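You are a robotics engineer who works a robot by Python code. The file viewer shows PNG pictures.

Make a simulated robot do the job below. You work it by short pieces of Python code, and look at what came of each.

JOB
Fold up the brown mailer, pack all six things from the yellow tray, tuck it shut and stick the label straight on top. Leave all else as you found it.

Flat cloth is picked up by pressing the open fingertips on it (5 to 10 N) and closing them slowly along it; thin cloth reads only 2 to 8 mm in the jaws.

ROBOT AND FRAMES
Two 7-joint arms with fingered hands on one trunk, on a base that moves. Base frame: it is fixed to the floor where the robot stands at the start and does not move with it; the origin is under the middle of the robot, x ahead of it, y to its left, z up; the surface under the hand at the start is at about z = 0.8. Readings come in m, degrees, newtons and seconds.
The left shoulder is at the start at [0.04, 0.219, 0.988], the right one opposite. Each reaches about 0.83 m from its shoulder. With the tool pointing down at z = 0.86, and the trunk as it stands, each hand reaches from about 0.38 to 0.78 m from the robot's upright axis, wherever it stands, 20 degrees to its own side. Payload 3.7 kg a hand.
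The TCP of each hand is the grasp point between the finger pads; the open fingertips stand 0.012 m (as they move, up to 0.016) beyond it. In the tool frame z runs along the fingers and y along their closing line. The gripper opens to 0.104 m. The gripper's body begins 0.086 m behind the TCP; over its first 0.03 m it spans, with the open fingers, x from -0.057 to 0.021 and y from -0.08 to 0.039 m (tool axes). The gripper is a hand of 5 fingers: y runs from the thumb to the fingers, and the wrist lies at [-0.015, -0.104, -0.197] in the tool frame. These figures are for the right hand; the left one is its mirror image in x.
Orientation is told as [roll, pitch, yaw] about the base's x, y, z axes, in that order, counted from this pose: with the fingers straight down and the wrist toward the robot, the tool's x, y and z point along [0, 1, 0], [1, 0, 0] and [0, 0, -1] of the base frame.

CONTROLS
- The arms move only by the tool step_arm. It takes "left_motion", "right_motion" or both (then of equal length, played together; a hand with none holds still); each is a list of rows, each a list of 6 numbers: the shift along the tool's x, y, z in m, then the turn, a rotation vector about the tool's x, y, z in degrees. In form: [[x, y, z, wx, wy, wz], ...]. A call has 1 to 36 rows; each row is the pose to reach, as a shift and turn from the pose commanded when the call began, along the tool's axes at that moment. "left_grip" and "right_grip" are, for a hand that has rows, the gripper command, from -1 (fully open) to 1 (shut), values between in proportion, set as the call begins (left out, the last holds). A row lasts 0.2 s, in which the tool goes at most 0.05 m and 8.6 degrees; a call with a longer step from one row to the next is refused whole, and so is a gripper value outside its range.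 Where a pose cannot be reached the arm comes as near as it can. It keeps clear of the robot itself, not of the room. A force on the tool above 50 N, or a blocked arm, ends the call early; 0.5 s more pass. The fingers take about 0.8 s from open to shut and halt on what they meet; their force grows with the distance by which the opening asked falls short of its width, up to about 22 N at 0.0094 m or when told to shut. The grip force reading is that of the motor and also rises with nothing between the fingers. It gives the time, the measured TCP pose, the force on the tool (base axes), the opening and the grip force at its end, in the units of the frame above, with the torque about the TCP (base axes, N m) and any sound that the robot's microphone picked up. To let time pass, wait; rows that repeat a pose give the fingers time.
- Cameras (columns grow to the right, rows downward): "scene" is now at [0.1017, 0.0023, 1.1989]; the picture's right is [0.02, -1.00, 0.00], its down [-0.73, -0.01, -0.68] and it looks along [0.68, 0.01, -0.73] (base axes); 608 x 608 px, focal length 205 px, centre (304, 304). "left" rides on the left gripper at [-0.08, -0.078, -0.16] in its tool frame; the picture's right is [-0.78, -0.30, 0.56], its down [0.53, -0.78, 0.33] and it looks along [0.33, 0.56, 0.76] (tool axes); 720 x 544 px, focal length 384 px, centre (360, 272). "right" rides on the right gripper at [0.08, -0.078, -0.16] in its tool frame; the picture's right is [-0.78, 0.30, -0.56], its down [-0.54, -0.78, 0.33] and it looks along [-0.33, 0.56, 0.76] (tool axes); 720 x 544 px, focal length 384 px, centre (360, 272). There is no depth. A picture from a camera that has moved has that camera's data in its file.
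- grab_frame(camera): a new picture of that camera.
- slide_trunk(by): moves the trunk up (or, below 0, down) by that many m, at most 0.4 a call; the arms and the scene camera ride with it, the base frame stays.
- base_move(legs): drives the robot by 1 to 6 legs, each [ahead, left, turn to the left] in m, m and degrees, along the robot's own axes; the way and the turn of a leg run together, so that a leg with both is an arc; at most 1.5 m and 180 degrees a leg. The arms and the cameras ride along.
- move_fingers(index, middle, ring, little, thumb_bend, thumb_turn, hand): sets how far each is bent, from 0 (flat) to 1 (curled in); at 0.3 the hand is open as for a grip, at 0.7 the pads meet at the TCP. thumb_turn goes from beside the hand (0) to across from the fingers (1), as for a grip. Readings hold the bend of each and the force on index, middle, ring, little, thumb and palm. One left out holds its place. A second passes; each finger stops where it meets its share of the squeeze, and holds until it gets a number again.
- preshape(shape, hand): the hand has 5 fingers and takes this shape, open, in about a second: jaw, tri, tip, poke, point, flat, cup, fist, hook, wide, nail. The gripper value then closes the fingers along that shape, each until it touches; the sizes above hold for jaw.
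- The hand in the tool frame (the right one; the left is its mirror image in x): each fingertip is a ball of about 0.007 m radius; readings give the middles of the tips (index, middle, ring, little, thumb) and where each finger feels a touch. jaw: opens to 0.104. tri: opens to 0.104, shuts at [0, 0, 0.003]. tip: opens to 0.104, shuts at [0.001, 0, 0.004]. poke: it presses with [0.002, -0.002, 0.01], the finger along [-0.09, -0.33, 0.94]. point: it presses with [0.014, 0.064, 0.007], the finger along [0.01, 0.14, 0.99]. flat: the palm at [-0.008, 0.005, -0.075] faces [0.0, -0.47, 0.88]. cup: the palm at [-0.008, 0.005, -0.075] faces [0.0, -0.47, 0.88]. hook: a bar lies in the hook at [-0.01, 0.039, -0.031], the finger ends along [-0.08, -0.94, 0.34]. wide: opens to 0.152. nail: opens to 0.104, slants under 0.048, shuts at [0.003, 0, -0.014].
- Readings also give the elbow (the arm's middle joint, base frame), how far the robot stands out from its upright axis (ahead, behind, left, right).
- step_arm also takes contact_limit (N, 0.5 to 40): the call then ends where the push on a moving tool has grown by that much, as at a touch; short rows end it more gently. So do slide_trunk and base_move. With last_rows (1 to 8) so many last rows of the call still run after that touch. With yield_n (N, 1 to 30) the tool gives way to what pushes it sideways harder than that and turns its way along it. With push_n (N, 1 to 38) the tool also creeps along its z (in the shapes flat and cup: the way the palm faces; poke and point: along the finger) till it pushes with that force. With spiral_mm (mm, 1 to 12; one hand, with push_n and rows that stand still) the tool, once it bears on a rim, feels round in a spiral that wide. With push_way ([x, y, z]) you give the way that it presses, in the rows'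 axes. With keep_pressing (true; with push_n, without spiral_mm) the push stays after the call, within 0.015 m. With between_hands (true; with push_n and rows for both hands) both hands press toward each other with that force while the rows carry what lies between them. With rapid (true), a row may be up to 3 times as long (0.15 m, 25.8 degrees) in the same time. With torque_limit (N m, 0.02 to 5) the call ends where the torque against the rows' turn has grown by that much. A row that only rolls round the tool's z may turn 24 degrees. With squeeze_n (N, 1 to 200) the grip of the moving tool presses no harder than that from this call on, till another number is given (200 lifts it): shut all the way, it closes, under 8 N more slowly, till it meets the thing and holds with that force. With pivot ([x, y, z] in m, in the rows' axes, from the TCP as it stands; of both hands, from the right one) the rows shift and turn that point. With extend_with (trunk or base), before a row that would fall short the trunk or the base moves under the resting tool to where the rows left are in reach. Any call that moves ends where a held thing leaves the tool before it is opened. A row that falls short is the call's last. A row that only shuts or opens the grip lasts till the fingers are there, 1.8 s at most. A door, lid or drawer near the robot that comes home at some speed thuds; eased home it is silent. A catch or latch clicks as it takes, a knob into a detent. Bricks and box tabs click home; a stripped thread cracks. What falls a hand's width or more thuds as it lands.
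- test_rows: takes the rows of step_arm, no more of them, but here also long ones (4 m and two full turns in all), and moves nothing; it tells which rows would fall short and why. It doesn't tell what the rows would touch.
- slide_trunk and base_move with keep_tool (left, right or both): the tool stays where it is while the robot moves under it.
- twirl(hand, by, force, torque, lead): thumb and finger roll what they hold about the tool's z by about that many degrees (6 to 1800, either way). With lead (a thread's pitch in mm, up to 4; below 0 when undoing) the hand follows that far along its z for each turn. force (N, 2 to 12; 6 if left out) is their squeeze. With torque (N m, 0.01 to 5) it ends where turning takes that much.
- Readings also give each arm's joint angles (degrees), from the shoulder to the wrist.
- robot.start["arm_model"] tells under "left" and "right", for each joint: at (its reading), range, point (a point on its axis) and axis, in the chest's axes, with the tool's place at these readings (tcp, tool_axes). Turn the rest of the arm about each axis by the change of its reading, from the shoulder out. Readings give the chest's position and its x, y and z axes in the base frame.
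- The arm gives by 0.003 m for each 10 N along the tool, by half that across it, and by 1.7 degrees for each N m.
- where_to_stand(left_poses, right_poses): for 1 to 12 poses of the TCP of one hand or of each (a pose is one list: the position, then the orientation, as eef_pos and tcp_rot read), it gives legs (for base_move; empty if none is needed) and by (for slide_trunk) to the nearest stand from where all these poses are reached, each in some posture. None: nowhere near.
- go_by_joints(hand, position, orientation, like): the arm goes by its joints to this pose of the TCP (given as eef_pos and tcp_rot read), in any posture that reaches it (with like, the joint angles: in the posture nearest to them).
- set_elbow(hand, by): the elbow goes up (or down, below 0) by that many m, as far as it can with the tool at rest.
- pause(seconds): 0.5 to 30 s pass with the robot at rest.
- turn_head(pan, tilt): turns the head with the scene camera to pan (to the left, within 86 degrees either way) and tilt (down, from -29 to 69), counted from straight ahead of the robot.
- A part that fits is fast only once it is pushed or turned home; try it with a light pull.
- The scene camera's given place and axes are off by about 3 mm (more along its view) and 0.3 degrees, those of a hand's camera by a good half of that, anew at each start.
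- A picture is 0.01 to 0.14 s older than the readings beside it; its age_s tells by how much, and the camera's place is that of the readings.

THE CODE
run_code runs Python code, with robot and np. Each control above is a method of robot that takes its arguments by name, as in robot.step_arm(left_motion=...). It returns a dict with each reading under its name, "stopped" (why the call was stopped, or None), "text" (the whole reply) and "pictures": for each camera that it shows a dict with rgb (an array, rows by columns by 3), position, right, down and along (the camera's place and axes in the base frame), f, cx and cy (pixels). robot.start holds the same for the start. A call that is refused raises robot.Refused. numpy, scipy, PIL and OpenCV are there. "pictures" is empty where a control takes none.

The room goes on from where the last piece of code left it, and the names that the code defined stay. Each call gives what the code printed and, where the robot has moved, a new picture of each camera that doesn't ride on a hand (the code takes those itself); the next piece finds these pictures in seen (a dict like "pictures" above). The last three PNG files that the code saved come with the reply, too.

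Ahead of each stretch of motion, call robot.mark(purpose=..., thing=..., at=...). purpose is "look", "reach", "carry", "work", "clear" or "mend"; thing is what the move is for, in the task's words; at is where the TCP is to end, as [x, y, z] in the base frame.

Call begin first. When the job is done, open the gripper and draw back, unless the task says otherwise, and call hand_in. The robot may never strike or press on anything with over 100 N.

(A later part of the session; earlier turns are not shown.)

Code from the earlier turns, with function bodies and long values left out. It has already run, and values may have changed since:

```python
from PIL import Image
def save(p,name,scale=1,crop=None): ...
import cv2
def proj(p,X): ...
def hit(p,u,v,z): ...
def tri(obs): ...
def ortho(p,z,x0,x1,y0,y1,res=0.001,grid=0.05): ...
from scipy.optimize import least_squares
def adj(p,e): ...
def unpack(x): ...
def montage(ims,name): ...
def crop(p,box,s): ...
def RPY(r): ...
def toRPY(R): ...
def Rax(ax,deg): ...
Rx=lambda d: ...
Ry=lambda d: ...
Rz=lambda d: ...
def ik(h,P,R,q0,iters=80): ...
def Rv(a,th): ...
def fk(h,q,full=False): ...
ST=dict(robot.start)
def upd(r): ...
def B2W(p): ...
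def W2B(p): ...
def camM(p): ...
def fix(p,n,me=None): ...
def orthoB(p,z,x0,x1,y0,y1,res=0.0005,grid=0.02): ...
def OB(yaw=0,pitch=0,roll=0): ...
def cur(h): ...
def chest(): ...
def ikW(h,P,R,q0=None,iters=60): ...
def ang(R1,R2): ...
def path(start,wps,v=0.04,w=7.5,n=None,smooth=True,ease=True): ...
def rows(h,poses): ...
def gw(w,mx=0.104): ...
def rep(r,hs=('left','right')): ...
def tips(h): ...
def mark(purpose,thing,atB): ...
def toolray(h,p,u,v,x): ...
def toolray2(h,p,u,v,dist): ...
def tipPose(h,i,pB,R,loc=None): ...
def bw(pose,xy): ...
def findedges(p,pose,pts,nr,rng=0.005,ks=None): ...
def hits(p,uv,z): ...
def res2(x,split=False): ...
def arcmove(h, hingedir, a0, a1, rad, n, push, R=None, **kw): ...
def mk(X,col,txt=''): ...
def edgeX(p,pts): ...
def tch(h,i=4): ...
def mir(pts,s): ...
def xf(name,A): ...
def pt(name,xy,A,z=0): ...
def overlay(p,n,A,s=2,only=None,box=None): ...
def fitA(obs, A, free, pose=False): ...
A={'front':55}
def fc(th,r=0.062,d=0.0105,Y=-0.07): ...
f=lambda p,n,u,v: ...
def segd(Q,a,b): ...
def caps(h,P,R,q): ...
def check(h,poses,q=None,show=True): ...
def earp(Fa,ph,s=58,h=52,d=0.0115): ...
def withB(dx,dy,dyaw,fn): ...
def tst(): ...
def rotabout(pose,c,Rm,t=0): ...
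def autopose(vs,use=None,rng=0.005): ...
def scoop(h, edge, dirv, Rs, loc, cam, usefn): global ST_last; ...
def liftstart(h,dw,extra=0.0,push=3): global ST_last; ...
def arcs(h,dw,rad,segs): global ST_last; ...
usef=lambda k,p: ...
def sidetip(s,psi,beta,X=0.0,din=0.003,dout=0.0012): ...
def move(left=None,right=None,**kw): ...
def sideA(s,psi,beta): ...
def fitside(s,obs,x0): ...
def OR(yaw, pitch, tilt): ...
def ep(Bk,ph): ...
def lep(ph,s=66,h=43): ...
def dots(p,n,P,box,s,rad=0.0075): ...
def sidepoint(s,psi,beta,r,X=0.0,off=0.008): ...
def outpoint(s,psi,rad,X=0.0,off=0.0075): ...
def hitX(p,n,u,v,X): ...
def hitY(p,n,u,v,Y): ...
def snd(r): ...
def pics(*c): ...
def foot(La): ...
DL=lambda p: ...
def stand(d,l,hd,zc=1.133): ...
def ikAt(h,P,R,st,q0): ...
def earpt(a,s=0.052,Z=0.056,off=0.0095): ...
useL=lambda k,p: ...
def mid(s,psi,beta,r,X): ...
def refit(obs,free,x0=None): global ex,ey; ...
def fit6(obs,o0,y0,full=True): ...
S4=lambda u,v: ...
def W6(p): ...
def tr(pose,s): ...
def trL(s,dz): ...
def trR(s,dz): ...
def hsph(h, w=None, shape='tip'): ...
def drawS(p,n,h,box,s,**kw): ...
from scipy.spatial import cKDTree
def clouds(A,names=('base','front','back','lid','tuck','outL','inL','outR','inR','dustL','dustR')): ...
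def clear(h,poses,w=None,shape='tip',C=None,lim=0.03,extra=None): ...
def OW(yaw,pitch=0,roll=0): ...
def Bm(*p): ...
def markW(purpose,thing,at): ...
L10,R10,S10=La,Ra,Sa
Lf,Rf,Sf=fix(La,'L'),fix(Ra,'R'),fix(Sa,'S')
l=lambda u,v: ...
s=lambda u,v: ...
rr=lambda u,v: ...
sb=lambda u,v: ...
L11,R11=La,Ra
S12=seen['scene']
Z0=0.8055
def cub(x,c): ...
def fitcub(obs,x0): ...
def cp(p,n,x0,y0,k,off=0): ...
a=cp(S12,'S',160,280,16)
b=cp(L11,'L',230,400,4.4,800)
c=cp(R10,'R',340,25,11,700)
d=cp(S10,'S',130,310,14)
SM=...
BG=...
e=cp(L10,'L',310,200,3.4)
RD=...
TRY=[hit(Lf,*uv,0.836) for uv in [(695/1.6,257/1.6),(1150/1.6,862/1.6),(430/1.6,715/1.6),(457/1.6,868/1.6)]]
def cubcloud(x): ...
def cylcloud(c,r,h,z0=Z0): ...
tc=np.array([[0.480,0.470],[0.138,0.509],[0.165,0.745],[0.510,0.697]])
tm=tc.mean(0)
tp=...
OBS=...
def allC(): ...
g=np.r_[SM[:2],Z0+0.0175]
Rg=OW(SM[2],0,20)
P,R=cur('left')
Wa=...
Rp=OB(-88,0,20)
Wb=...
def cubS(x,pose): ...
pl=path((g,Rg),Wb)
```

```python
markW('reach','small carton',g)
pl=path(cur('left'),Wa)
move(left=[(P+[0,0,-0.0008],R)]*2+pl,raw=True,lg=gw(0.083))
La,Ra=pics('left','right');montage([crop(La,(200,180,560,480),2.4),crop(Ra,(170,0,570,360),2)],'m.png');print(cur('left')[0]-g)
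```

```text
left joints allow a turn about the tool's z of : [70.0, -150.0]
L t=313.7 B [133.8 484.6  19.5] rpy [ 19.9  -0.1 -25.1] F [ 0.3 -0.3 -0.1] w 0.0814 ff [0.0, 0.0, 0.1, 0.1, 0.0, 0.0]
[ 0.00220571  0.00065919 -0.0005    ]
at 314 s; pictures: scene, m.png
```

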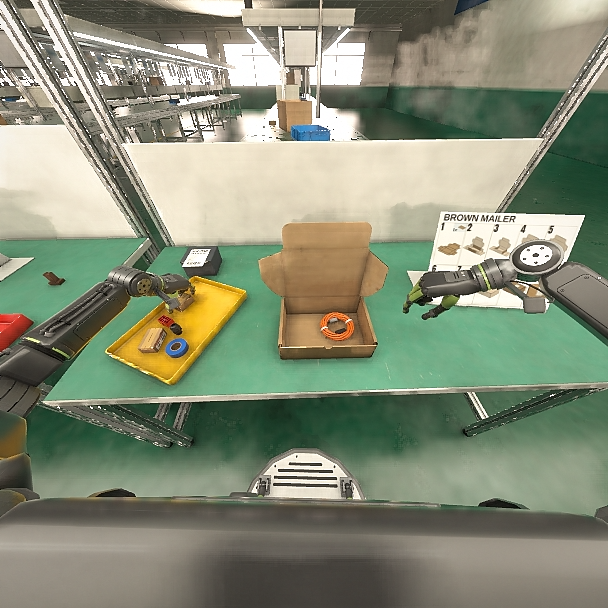

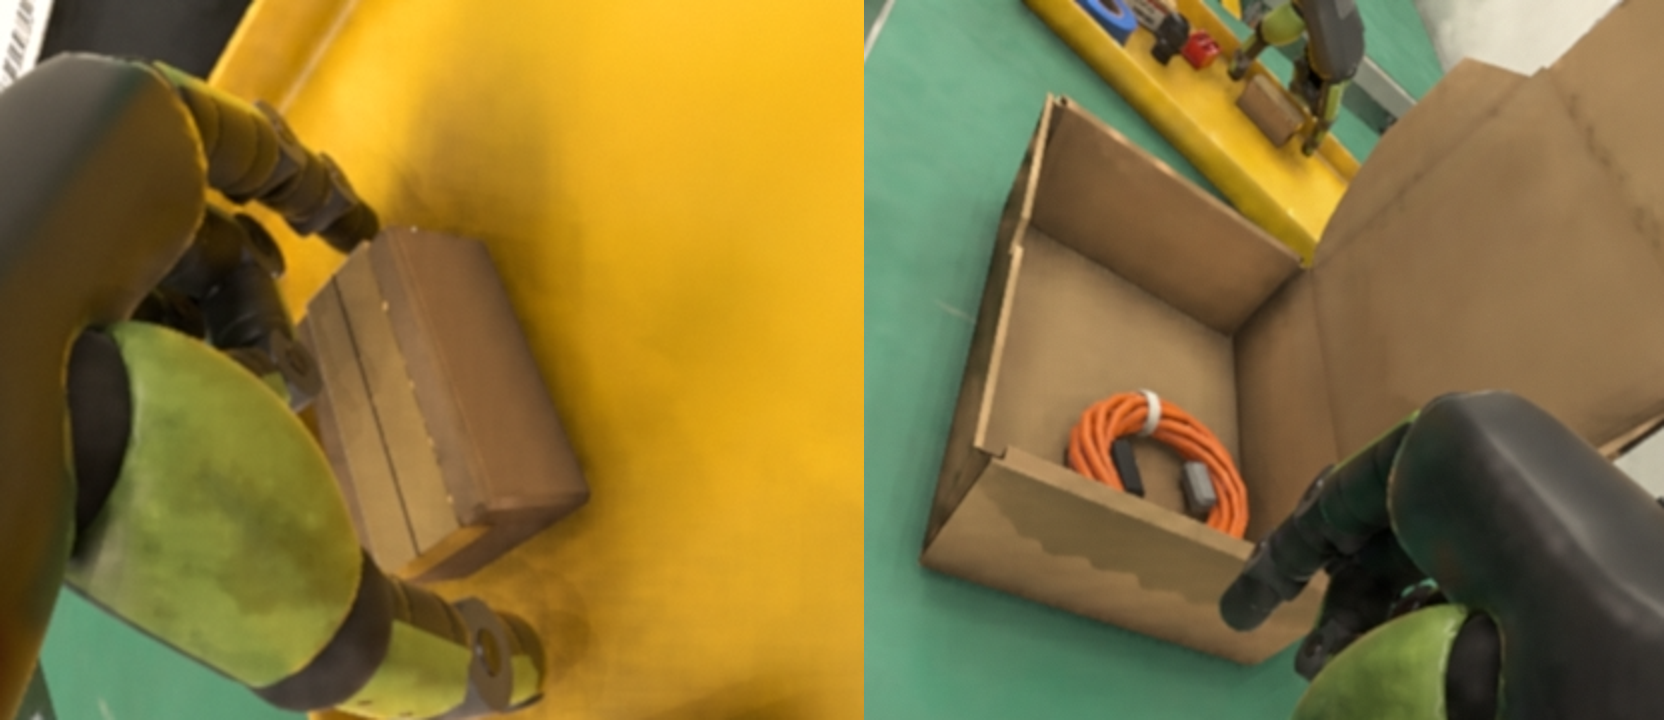

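```python
L13=La;save(La,'l.png',1.3)
def grab(sq=10,wmin=0.01):
    r=move(left=[cur('left')],raw=True,lg=1,squeeze_n=sq);ff=ST['left_finger forces'];print(r.get('left_touch'))
    return ff[0]>2.5 and ff[4]>2.5 and ST['left_width']>wmin
if grab(10,0.05):
    P,R=cur('left');zb=(P[2]-Z0)*1000
    Wb=[(P+[-0.003,-0.005,0.05],R),(Bm(45,370,125),OB(-42,0,20)),(Bm(5,200,125),OB(-72,0,20)),(Bm(28,72,110),Rp),(Bm(43,59,70),Rp),(Bm(48,58,zb+2),Rp)]
    markW('carry','small carton',Wb[-1][0])
    move(left=Wb,v=0.038)
    La,Ra=pics('left','right');montage([crop(La,(100,50,650,500),1.6),crop(Ra,(170,0,570,360),2)],'m.png')
```

```text
left_mean force : [-0.06, 0.23, -0.18]
   left_touch : [[0.0002, 0.0282, 0.004], None, None, None, [0.0007, -0.0321, 0.003]]
   right_mean force : [0.21, 0.15, -0.15]
   left joints allow a turn about the tool's z of : [70.0, -150.0]
L t=315.4 B [133.7 484.6  19.8] rpy [ 20.    0.  -25.1] F [-0.1  0.2  1. ] w 0.055 ff [9.4, 0.0, 0.0, 0.0, 9.3, 0.0]
[[0.0002, 0.0282, 0.004], None, None, None, [0.0007, -0.0321, 0.003]]
   left_touch : [[0.0012, 0.0282, 0.0033], None, None, None, [-0.0001, -0.0321, 0.0034]]
   left joints allow a turn about the tool's z of : [160.0, -120.0]
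L t=319.9 B [49.1 59.5 18.8] rpy [ 19.8   0.  -87.7] F [0.7 0.1 0.3] w 0.0532 ff [10.0, 0.1, 0.0, 0.1, 9.9, 0.0]
at 320 s; pictures: scene, l.png, m.png
```

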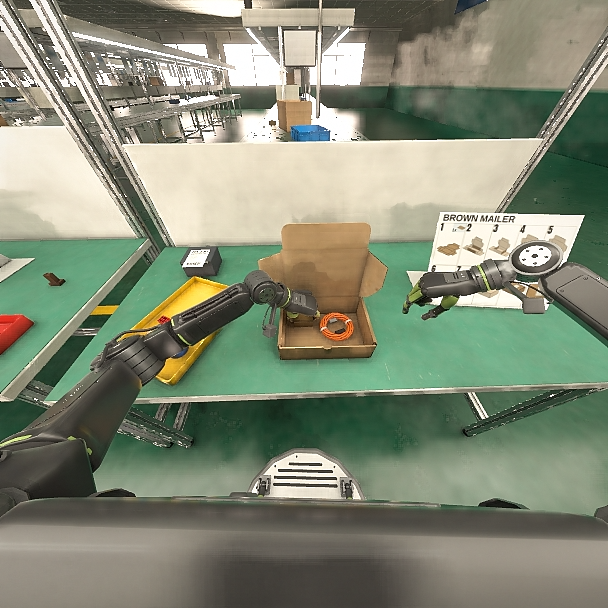

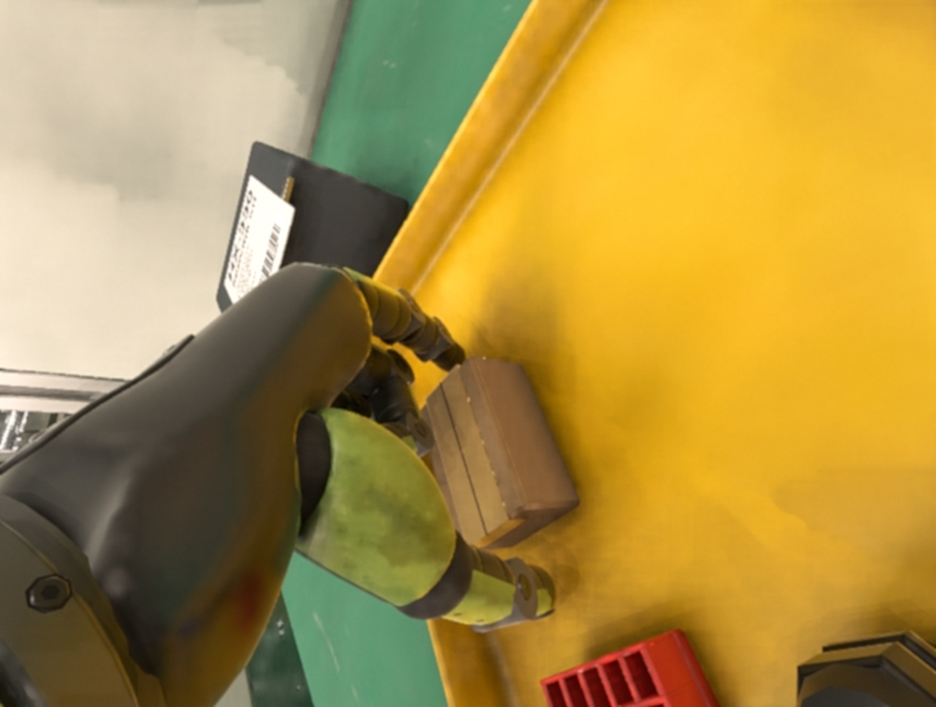

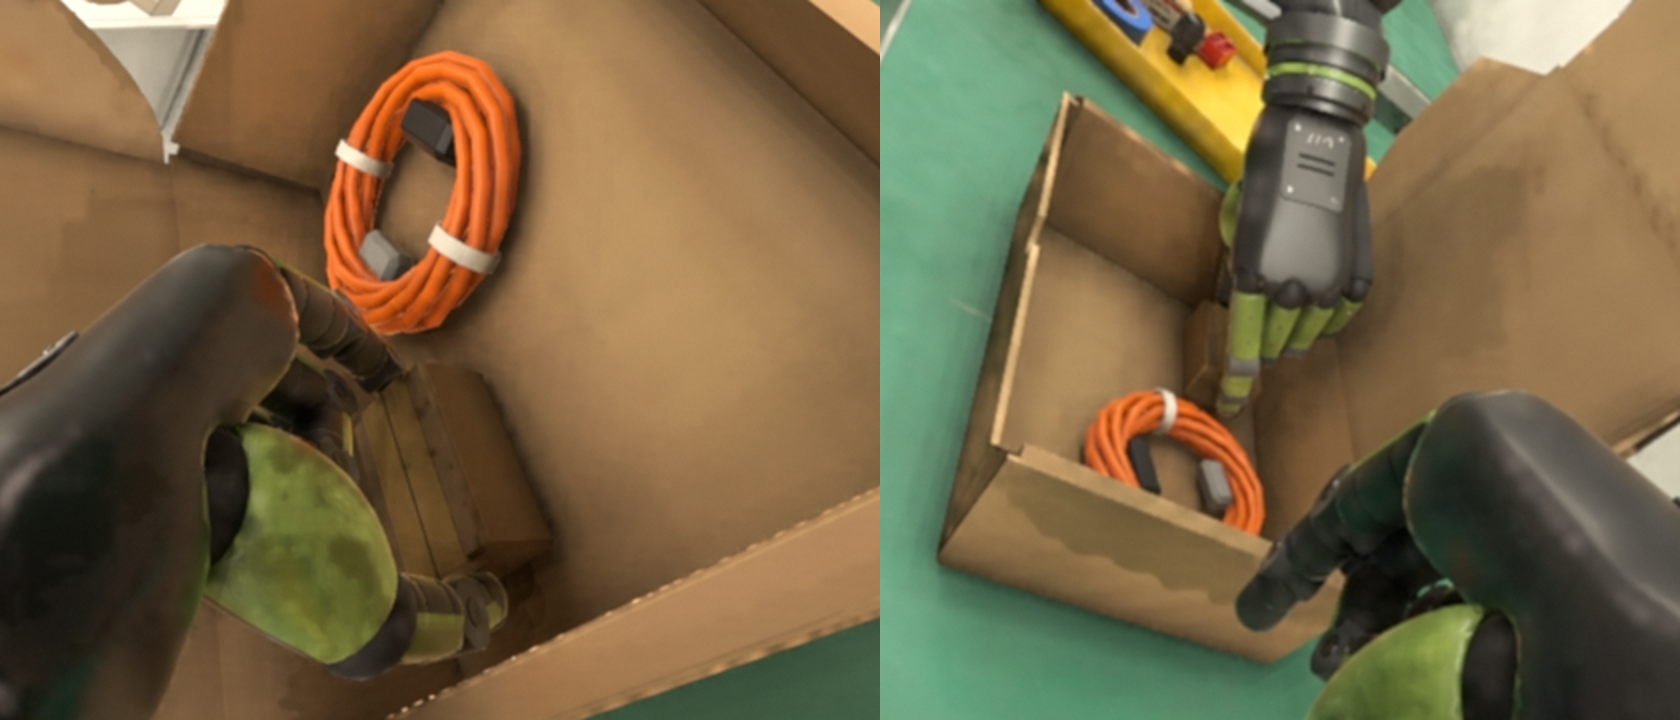

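```python
del OBS['small']
P,R=cur('left')
g=np.r_[BG[:2],Z0+0.0175];Rg=OW(BG[2],0,10)
Wa=[(Bm(44,58,60),R),(Bm(22,75,115),OB(-84,0,19)),(Bm(-25,230,135),OB(-55,0,15)),(g+[0.005,-0.10,0.105],OW(2,0,11)),(g+[0,-0.006,0.05],Rg)]
pl=path(cur('left'),Wa+[(g,Rg)]);clear('left',pl[:5],0.072);clear('left',pl[5:],0.084,C=allC());check('left',pl)
move(left=Wa+[(g,Rg)],test=True)
Rp=OB(-88,0,10)
Wb=[(g+[-0.003,-0.005,0.05],Rg),(Bm(-20,370,122),OB(-30,0,10)),(Bm(-15,200,122),OB(-70,0,10)),(Bm(-4,66,108),Rp),(Bm(0,57,70),Rp),(Bm(0,56,19),Rp)]
pl=path((g,Rg),Wb);clear('left',pl,0.076,extra=cubS(BG,(g,Rg)));check('left',pl)
```

```text
left {'back': (23, 'row0', (47, 22, -47)), 'lid': (9, 'row0', (47, 22, -47)), 'outL': (12, 'row0', (0, -49, -22)), 'inL': (3, 'row0', (0, -49, -22))}
left {'tray': (13, 'row12', (0, -49, 2)), 'big': (4, 'row12', (0, -49, 2)), 'red': (3, 'row12', (-2, 50, -4)), 'gland': (28, 'row12', (-6, 50, -35))}
left {'easel': (np.float64(0.403), 'palm'), 'table': (np.float64(0.092), 'palm')} [ 28.  87. -49. 111.  45. -47.  44.]
18 rows: every row is in reach
left fingertips at the last pose, as now bent (base frame): [[0.26, 0.662, 0.82], [0.228, 0.65, 0.884], [0.221, 0.663, 0.893], [0.218, 0.673, 0.9], [0.195, 0.641, 0.821]]
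left {'outL': (12, 'row16', (0, -50, -22)), 'inL': (4, 'row16', (0, -50, -22)), 'base': (2, 'row17', (-25, 0, 13))}
left {'easel': (np.float64(0.406), 'palm'), 'table': (np.float64(0.091), 'palm')} [ 49.  24. -56.  96.  65. -69. -34.]
at 320 s; pictures: scene
```

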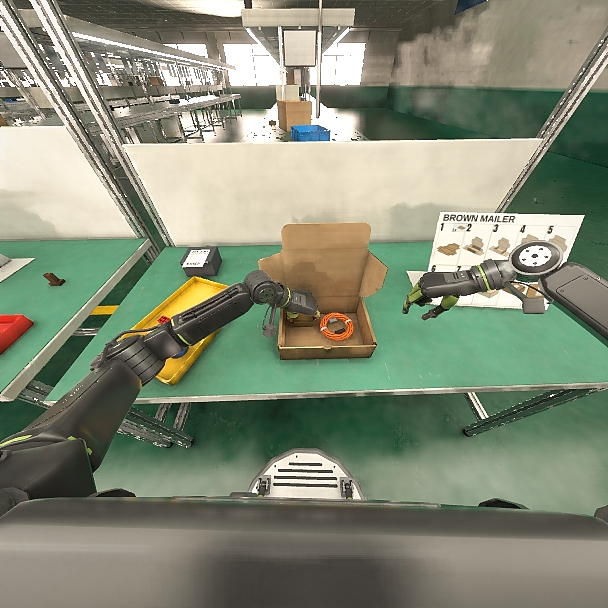

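```python
markW('reach','big carton',g)
pl=path(cur('left'),Wa)
move(left=[(P,R)]*2+pl,raw=True,lg=gw(0.069))
La,Ra=pics('left','right');L14=La;montage([crop(La,(280,150,720,544),2.4),crop(Ra,(170,0,570,360),2)],'m.png')
```

```text
left joints allow a turn about the tool's z of : [190.0, -70.0]
L t=325.2 B [-28.  507.1  72.1] rpy [10.3 -0.3  2. ] F [-0.  -0.5  0.6] w 0.0707 ff [0.0, 0.0, 0.0, 0.1, 0.0, 0.1]
at 325 s; pictures: scene, m.png
```

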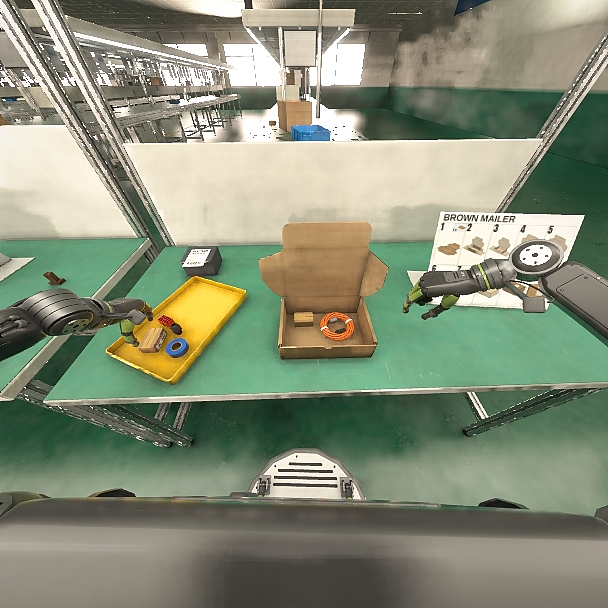

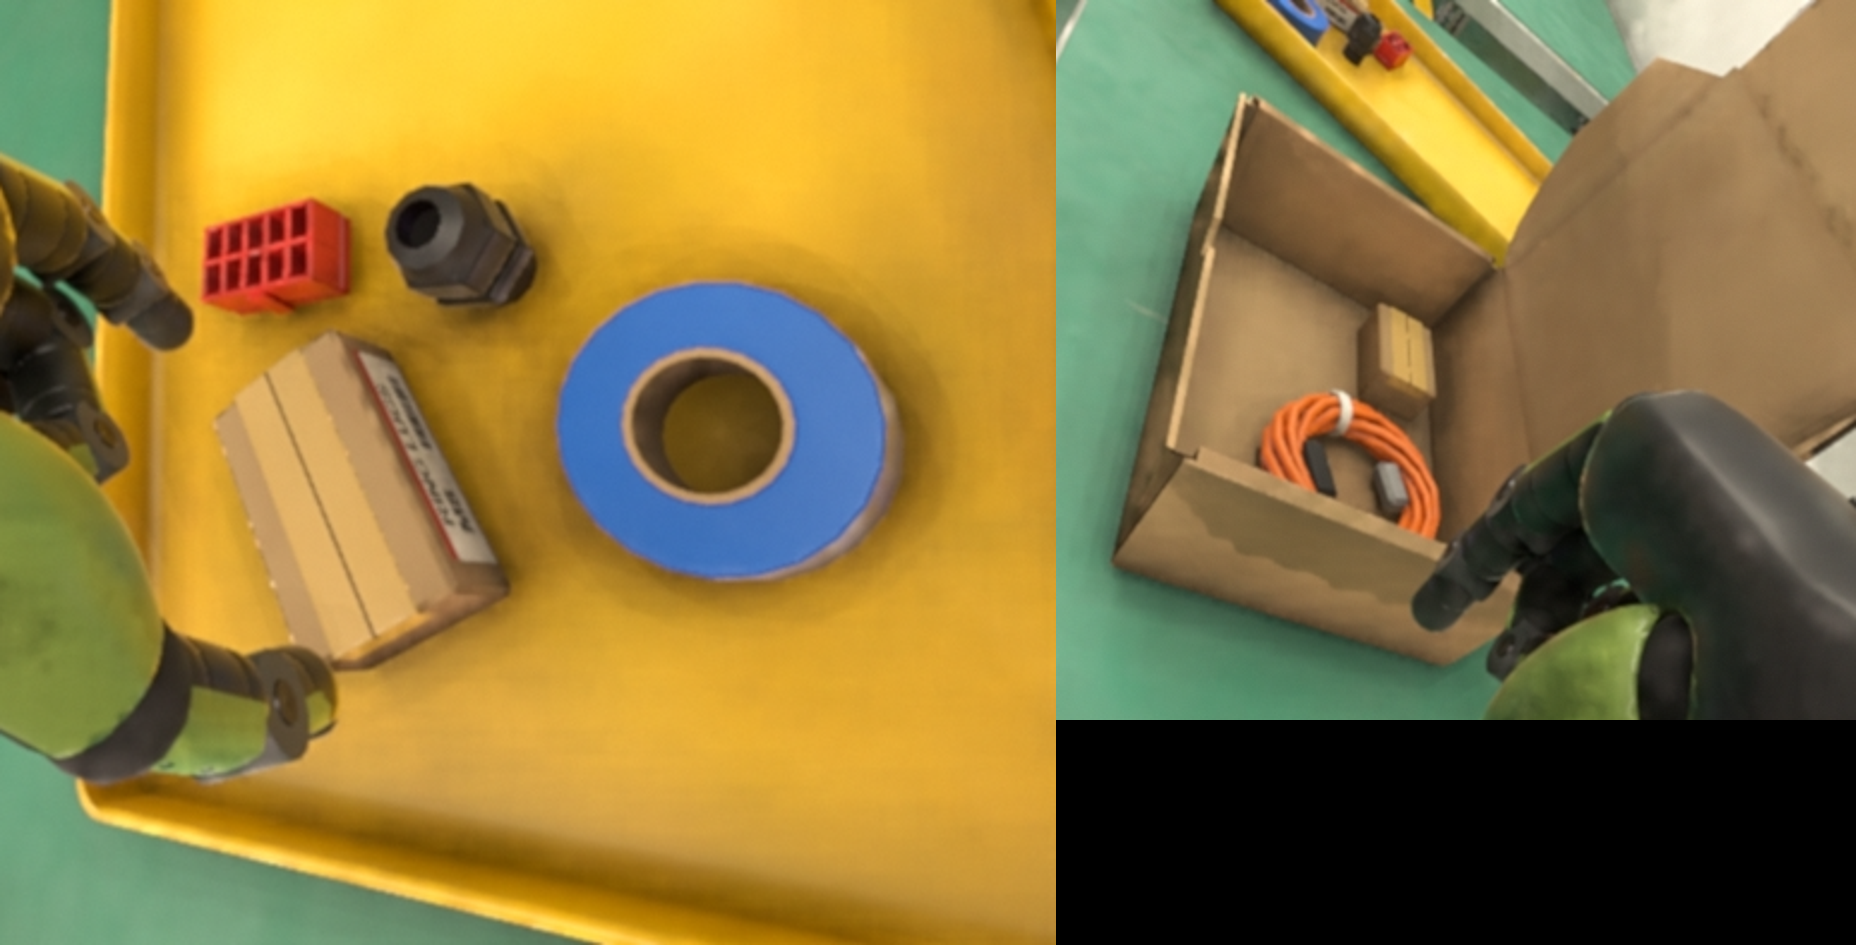

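```python
e2=cp(L14,'L',280,150,2.4)
BG=fitcub([(d(103,535),(-1,1,1)),(d(327,532),(-1,-1,1)),(d(455,252),(1,-1,1)),(d(255,255),(1,1,1)),(d(520,328),(1,-1,0)),(d(385,595),(-1,-1,0)),(d(170,602),(-1,1,0)),
(e2(213,420),(1,1,1)),(e2(331,330),(1,-1,1)),(e2(458,590),(-1,-1,1)),(e2(512,588),(-1,-1,0)),(e2(387,350),(1,-1,0))],BG)
RD=fitcub([(e(76,1030),(1,1,1)),(e(100,1160),(-1,1,1)),(e(226,966),(1,-1,1)),(e(258,1097),(-1,-1,1)),(e(273,960),(1,-1,0)),(e(310,1085),(-1,-1,0)),
(e2(206,230),(1,1,1)),(e2(202,300),(-1,1,1)),(e2(312,198),(1,-1,1)),(e2(311,275),(-1,-1,1)),(e2(350,292),(-1,-1,0)),(e2(349,220),(1,-1,0))],RD)
print(tri([e(422,1040),e2(419,223),d(603,210)]))
Lf=fix(L14,'L')
pts=np.array([hit(*e2(u,v),0.8245) for u,v in[(557,425),(720,283),(884,430),(720,578),(605,325),(845,335),(830,535),(610,535)]])
s_=least_squares(lambda x:np.linalg.norm(pts[:,:2]-x[:2],axis=1)-x[2],[.23,.56,.03]);print(s_.x,s_.fun);TP=s_.x
montage([Image.fromarray(ortho(Lf,0.825,0.17,0.33,0.52,0.71,0.00022,0.01)),Image.fromarray(ortho(fix(L10,'L'),0.828,0.245,0.325,0.57,0.70,0.00015,0.01))],'o.png')
```

```text
[ 0.2308  0.6506 18.3425  0.0691  0.0443  0.0259] [ 0.2  0.2  0.3 -0.5  1.  -0.2  0.5  0.4  0.5 -0.7  0.9 -0.3  0.7  0.1
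  0.2  0.8  0.1 -0.3 -0.6 -0.6  0.   1.2 -0.1 -0.2]
[ 0.3036  0.6664 -9.6429  0.0227  0.0394  0.0203] [-0.9 -0.3  0.5 -1.3 -1.1 -0.5  0.6 -0.7  0.  -1.3  0.3 -2.2 -0.1  0.4
  0.1  0.8 -0.9  1.4 -1.   1.7  0.6  2.1  1.   1.2]
(array([0.27970139, 0.60362482, 0.84750749]), [array([0.3, 0.6]), array([-0.1,  1.1]), array([ 0.3, -0.2])])
[0.22881298 0.56528293 0.02779341] [ 1.71057201e-04 -5.39597407e-05  1.45488461e-04  2.70322625e-04
 -4.15199111e-04  4.56284897e-04 -7.45050703e-04  1.71056381e-04]
at 325 s; pictures: o.png
```

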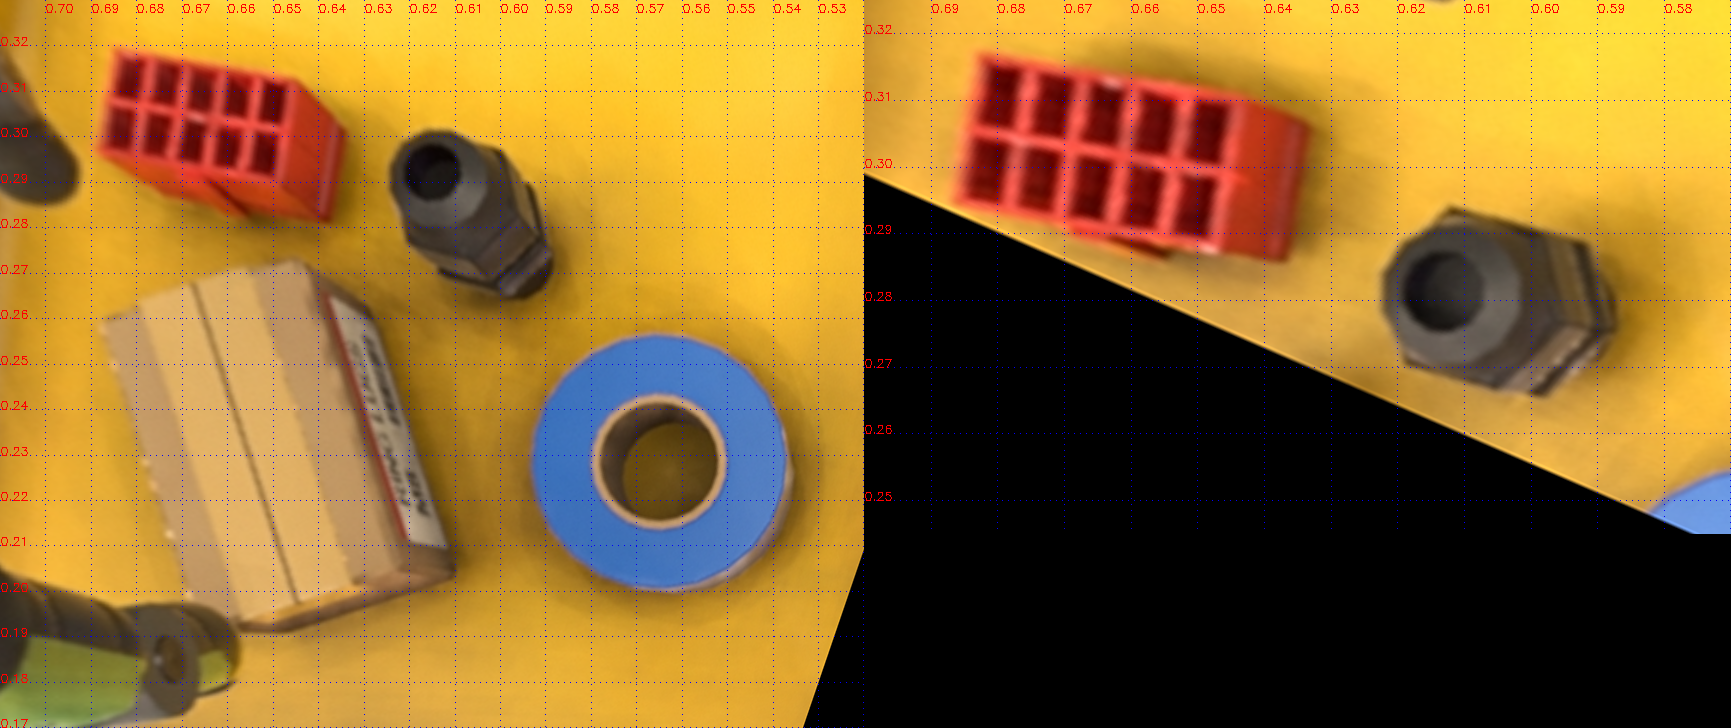

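```python
g=np.r_[BG[:2],Z0+0.0175]+Rz(BG[2])@[-0.0005,0,0];Rg=OW(BG[2],0,10)
markW('reach','big carton',g)
move(left=[(g+[0,-0.001,0.03],Rg),(g,Rg)],v=0.02,lg=gw(0.082))
print(cur('left')[0]-g)
if max(ST['left_finger forces'])<1.0 and grab(11,0.058):
    P,R=cur('left');zb=(P[2]-Z0)*1000
    Wb=[(P+[-0.001,-0.002,0.05],R),(Bm(-20,370,122),OB(-30,0,10)),(Bm(-15,200,122),OB(-70,0,10)),(Bm(-4,63,108),Rp),(Bm(-1,55,70),Rp),(Bm(-1,54,zb+2),Rp)]
    markW('carry','big carton',Wb[-1][0])
    move(left=Wb,v=0.038)
La,Ra=pics('left','right');montage([crop(La,(100,50,650,500),1.6),crop(Ra,(170,0,570,360),2)],'m.png')
```

```text
left joints allow a turn about the tool's z of : [190.0, -140.0]
L t=326.3 B [-25.3 511.6  18.9] rpy [9.8 0.3 2.6] F [0.  0.1 0.3] w 0.0824 ff [0.0, 0.0, 0.1, 0.0, 0.0, 0.0]
[ 0.00126076 -0.00022603 -0.0011    ]
   left_mean force : [0.06, -0.24, 0.11]
   left_touch : [[-0.0001, 0.0354, 0.0035], None, None, None, [0.0004, -0.0354, 0.002]]
   right_mean force : [-0.01, 0.08, 0.1]
   left joints allow a turn about the tool's z of : [190.0, -140.0]
L t=327.8 B [-25.3 511.6  19.2] rpy [9.8 0.3 2.6] F [-0.2 -0.5 -0.8] w 0.0643 ff [10.2, 0.0, 0.1, 0.0, 10.4, 0.1]
[[-0.0001, 0.0354, 0.0035], None, None, None, [0.0004, -0.0354, 0.002]]
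   left_touch : [[0.0001, 0.0355, 0.0043], None, None, None, [0.0, -0.035, 0.003]]
   left joints allow a turn about the tool's z of : [160.0, -130.0]
L t=332.1 B [-4.5 54.3 17.5] rpy [ 10.3   0.  -88.2] F [-0.1 -0.2  2.2] w 0.0642 ff [10.2, 0.0, 0.1, 0.0, 10.7, 0.0]
at 332 s; pictures: scene, m.png
```

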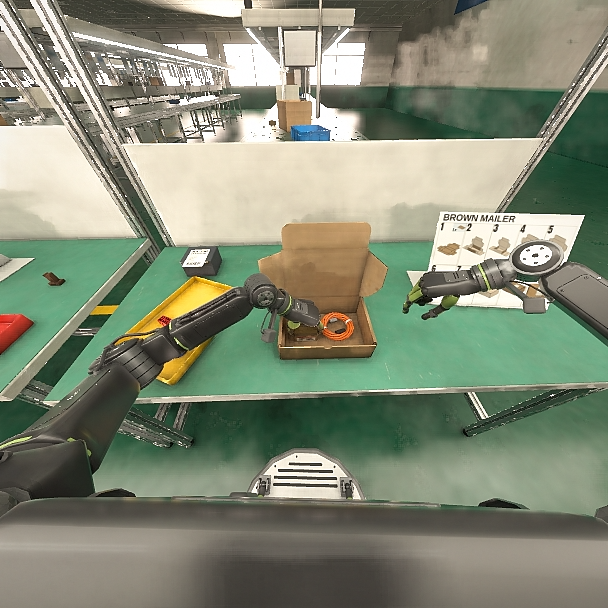

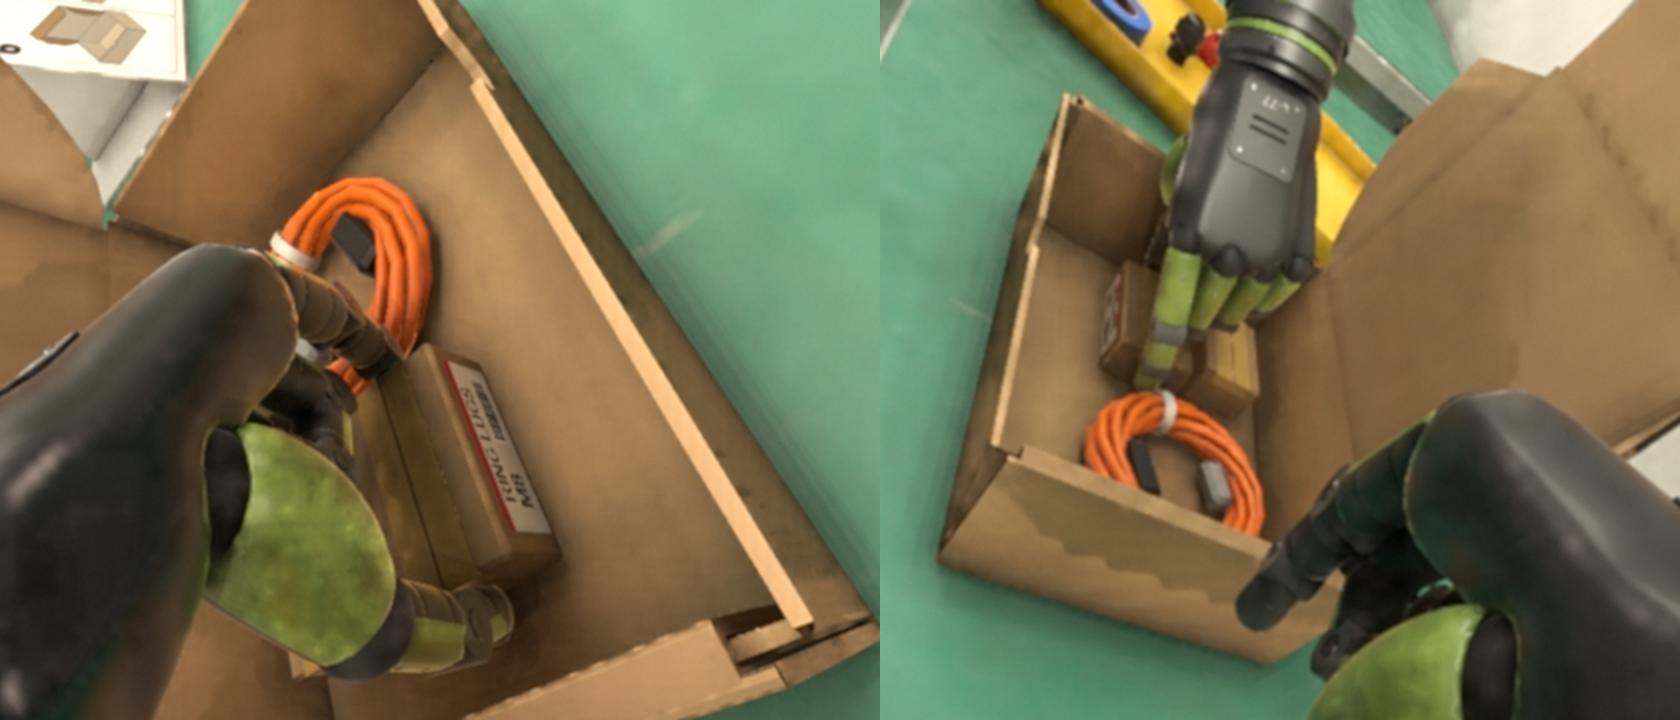

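```python
OBS.pop('big',None);GL=np.array([0.2797,0.6036]);OBS['gland']=cylcloud(GL,0.0135,0.042)
P,R=cur('left')
g=np.r_[GL,Z0+0.030];Rg=OW(-15,0,5)
Wa=[(Bm(-4.5,53,60),R),(Bm(-8,70,115),OB(-84,0,10)),(Bm(-10,230,132),OB(-60,0,8)),(g+[0.0,-0.08,0.085],OW(-22,0,5)),(g+[0,-0.004,0.042],Rg),(g,Rg)]
pl=path(cur('left'),Wa);clear('left',pl,0.077,C=allC());check('left',pl)
move(left=Wa,test=True)
def orthoBox(p,n,Z,res=0.0003,box=(-0.1,0.1,-0.14,0.14)):
    F=fix(p,n);xs=np.arange(box[1],box[0],-res);ys=np.arange(box[3],box[2],-res);X,Y=np.meshgrid(xs,ys,indexing='ij')
    uv=proj(F,B2W(np.stack([X,Y,np.full_like(X,Z)],-1))).astype(np.float32)
    im=cv2.remap(p['rgb'],uv[...,0]-0.5,uv[...,1]-0.5,cv2.INTER_CUBIC)
    for x in np.arange(-0.4,0.4,0.02):
        r=int(round((box[1]-x)/res))
        if 0<=r<im.shape[0]: im[r,::5]=(0,0,255);cv2.putText(im,'%d'%round(x*1000),(0,r),0,0.45,(255,255,255),1)
        c=int(round((box[3]-x)/res))
        if 0<=c<im.shape[1]: im[::5,c]=(0,0,255);cv2.putText(im,'%d'%round(x*1000),(c,12),0,0.45,(255,255,255),1)
    return Image.fromarray(im)
montage([orthoBox(Ra,'R',0.016),orthoBox(La,'L',0.016)],'o.png')
```

```text
left {'base': (30, 'row0', (-1, 46, 3)), 'outL': (15, 'row0', (0, -51, -22)), 'inL': (6, 'row0', (0, -51, -22)), 'gland': (17, 'row14', (10, 14, -39)), 'tape': (14, 'row14', (0, -46, 2))}
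left {'easel': (np.float64(0.409), 'palm'), 'table': (np.float64(0.105), 'palm')} [ 32.  78. -42. 100.  81. -45. -13.]
15 rows: every row is in reach
left fingertips at the last pose, as now bent (base frame): [[0.318, 0.595, 0.832], [0.279, 0.608, 0.896], [0.28, 0.624, 0.903], [0.282, 0.635, 0.91], [0.24, 0.615, 0.833]]
at 332 s; pictures: scene, o.png
```

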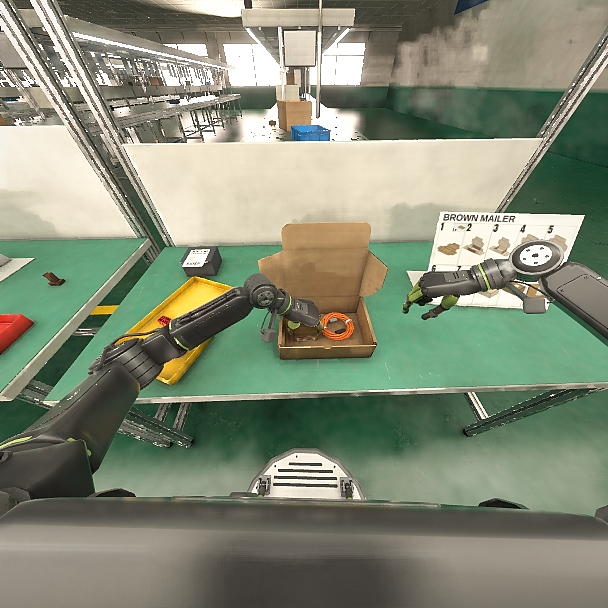

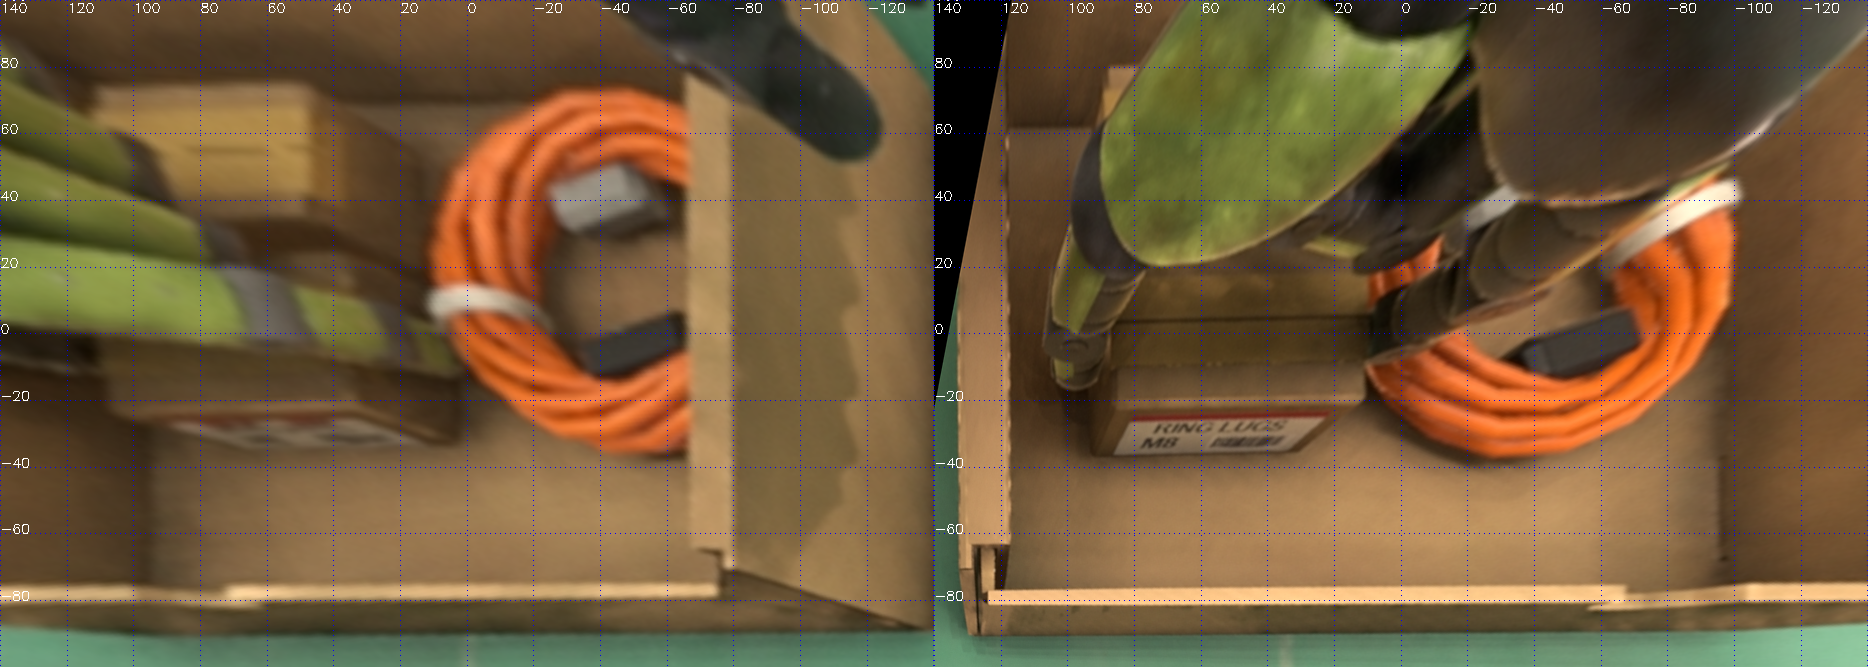

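```python
markW('reach','black cable gland',g)
pl=path(cur('left'),Wa)
move(left=[(P,R)]*2+pl,raw=True,lg=gw(0.077))
dlt=g-cur('left')[0];print(dlt)
La,=pics('left');crop(La,(250,200,560,480),2.4).save('l.png')
```

```text
left joints allow a turn about the tool's z of : [160.0, -170.0]
L t=336.6 B [  8.5 452.1  33.2] rpy [  5.    0.  -30.9] F [ 0.4 -1.4 -0.3] w 0.0761 ff [0.0, 0.0, 0.0, 0.0, 0.0, 0.0]
[-0.0007  0.0014 -0.0007]
at 337 s; pictures: scene, l.png
```

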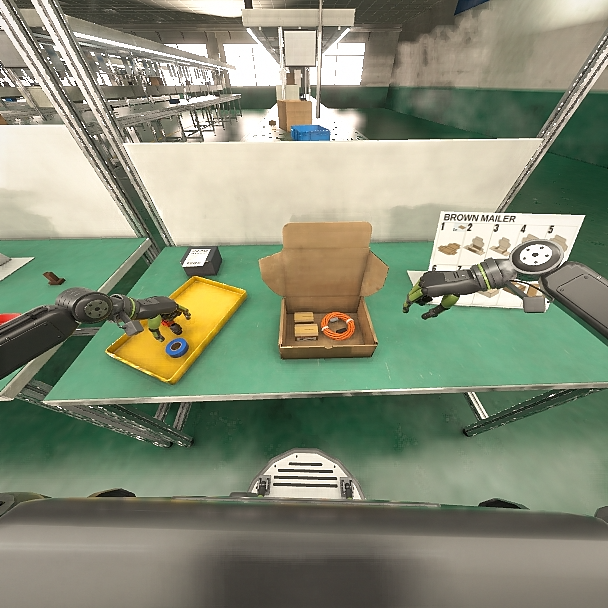

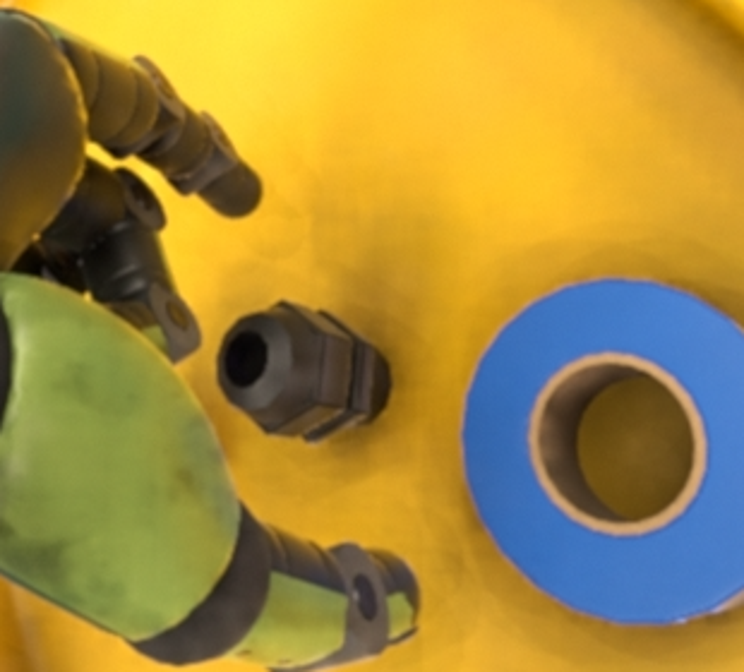

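```python
X=hit(*cp(La,'L',250,200,2.4)(244,358),0.8475);print(X)
P,R=cur('left');g=np.r_[(X[:2]+GL)/2,Z0+0.0295]
move(left=[(g,R)]*2,raw=True,lg=gw(0.036),quiet=True)
if grab(9,0.015):
    P,R=cur('left');zb=(P[2]-Z0)*1000;Rp=OB(-45,0,5)
    Wb=[(P+[-0.001,-0.002,0.05],R),(Bm(-2,340,128),OB(-36,0,5)),(Bm(-5,170,132),OB(-45,0,5)),(Bm(10,-20,125),Rp),(Bm(16.5,-44,90),Rp),(Bm(17,-45,zb+28),Rp)]
    clear('left',path(cur('left'),Wb),0.024)
    markW('carry','black cable gland',Bm(17,-45,zb))
    move(left=Wb,v=0.038)
La,Ra=pics('left','right');montage([crop(La,(200,150,560,450),2.6),crop(Ra,(200,100,420,320),3.5)],'m.png')
```

```text
[0.27917066 0.6051163  0.8475    ]
   left_mean force : [0.02, 0.09, -0.19]
   left_touch : [[0.0005, 0.0128, 0.0031], None, None, None, [-0.0014, -0.0117, 0.0033]]
   right_mean force : [-0.18, -0.08, 0.07]
   left joints allow a turn about the tool's z of : [160.0, -170.0]
L t=338.8 B [  7.6 453.   31.5] rpy [  5.    0.  -30.9] F [0.  0.5 1.7] w 0.0244 ff [5.7, 0.1, 0.0, 0.0, 5.6, 0.0]
[[0.0005, 0.0128, 0.0031], None, None, None, [-0.0014, -0.0117, 0.0033]]
left {'lid': (22, 'row16', (47, 22, -47))}
   left_touch : [[-0.0009, 0.0123, 0.0035], None, None, None, [-0.0017, -0.0123, 0.0028]]
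   left joints allow a turn about the tool's z of : [100.0, -110.0]
L t=343.2 B [ 20.1 -40.3  57. ] rpy [  5.1   0.3 -44.6] F [ 0.6 -0.4  0.9] w 0.0224 ff [7.0, 0.0, 0.1, 0.1, 7.1, 0.0]
at 343 s; pictures: scene, m.png
```

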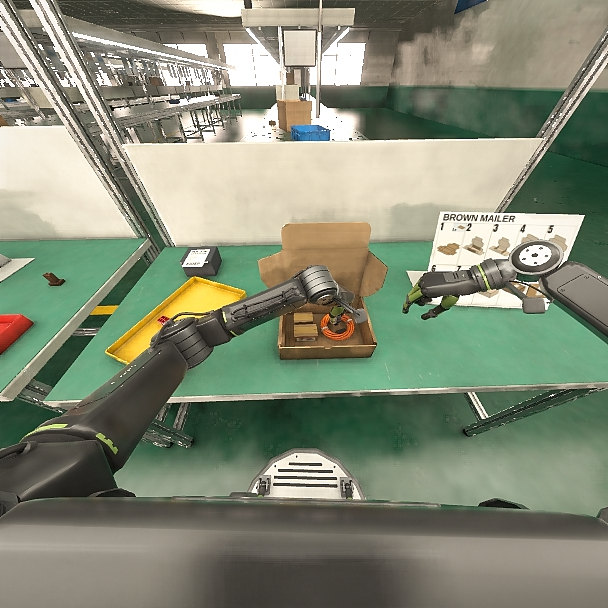

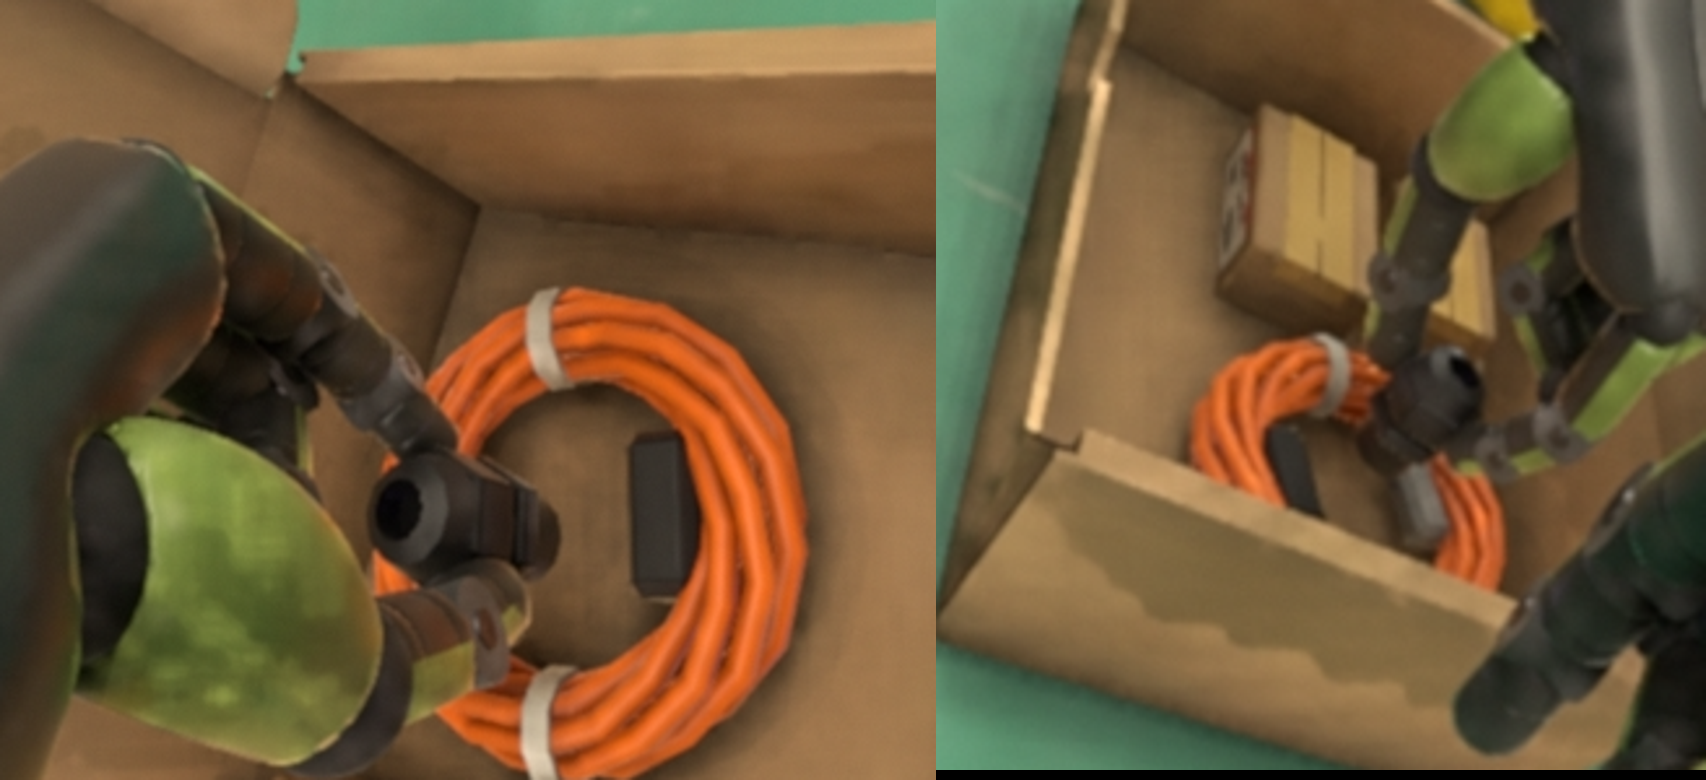

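```python
e3=cp(La,'L',200,150,2.6)
t1=W2B(hit(*e3(540,335),0.824));t2=W2B(hit(*e3(540,725),0.824));gt=W2B(hit(*e3(398,510),cur('left')[0][2]+0.013));pb=W2B(hit(*e3(630,515),0.803+0.016))
print(np.round(np.array([t1,t2,(t1+t2)/2,gt,pb])*1000,1))
eye=(t1+t2)/2;off=gt[:2]-W2B(cur('left')[0])[:2]
tgt=np.r_[eye[:2]-off,zb/1000+0.0005];print(tgt)
R=cur('left')[1]
move(left=[(B2W(tgt+[0,0,0.017]),R),(B2W(tgt),R)],v=0.012,ease=False)
La,Ra=pics('left','right');montage([crop(La,(200,150,560,450),2.6),crop(Ra,(200,100,420,320),3.5)],'m.png')
```

```text
[[ 35.2 -85.1  21. ]
 [  6.   -5.8  21. ]
 [ 20.6 -45.4  21. ]
 [ 18.4 -40.3  70. ]
 [  2.7 -52.1  16. ]]
[ 0.02234051 -0.04542346  0.0295    ]
   left_touch : [[-0.0011, 0.0132, 0.0039], None, None, None, [-0.0016, -0.0125, 0.0025]]
   left joints allow a turn about the tool's z of : [90.0, -80.0]
L t=344.2 B [ 21.9 -45.5  29.8] rpy [  5.1   0.3 -44.6] F [ 0.7 -0.8  0.5] w 0.0224 ff [7.1, 0.0, 0.1, 0.1, 7.1, 0.0]
at 344 s; pictures: scene, m.png
```

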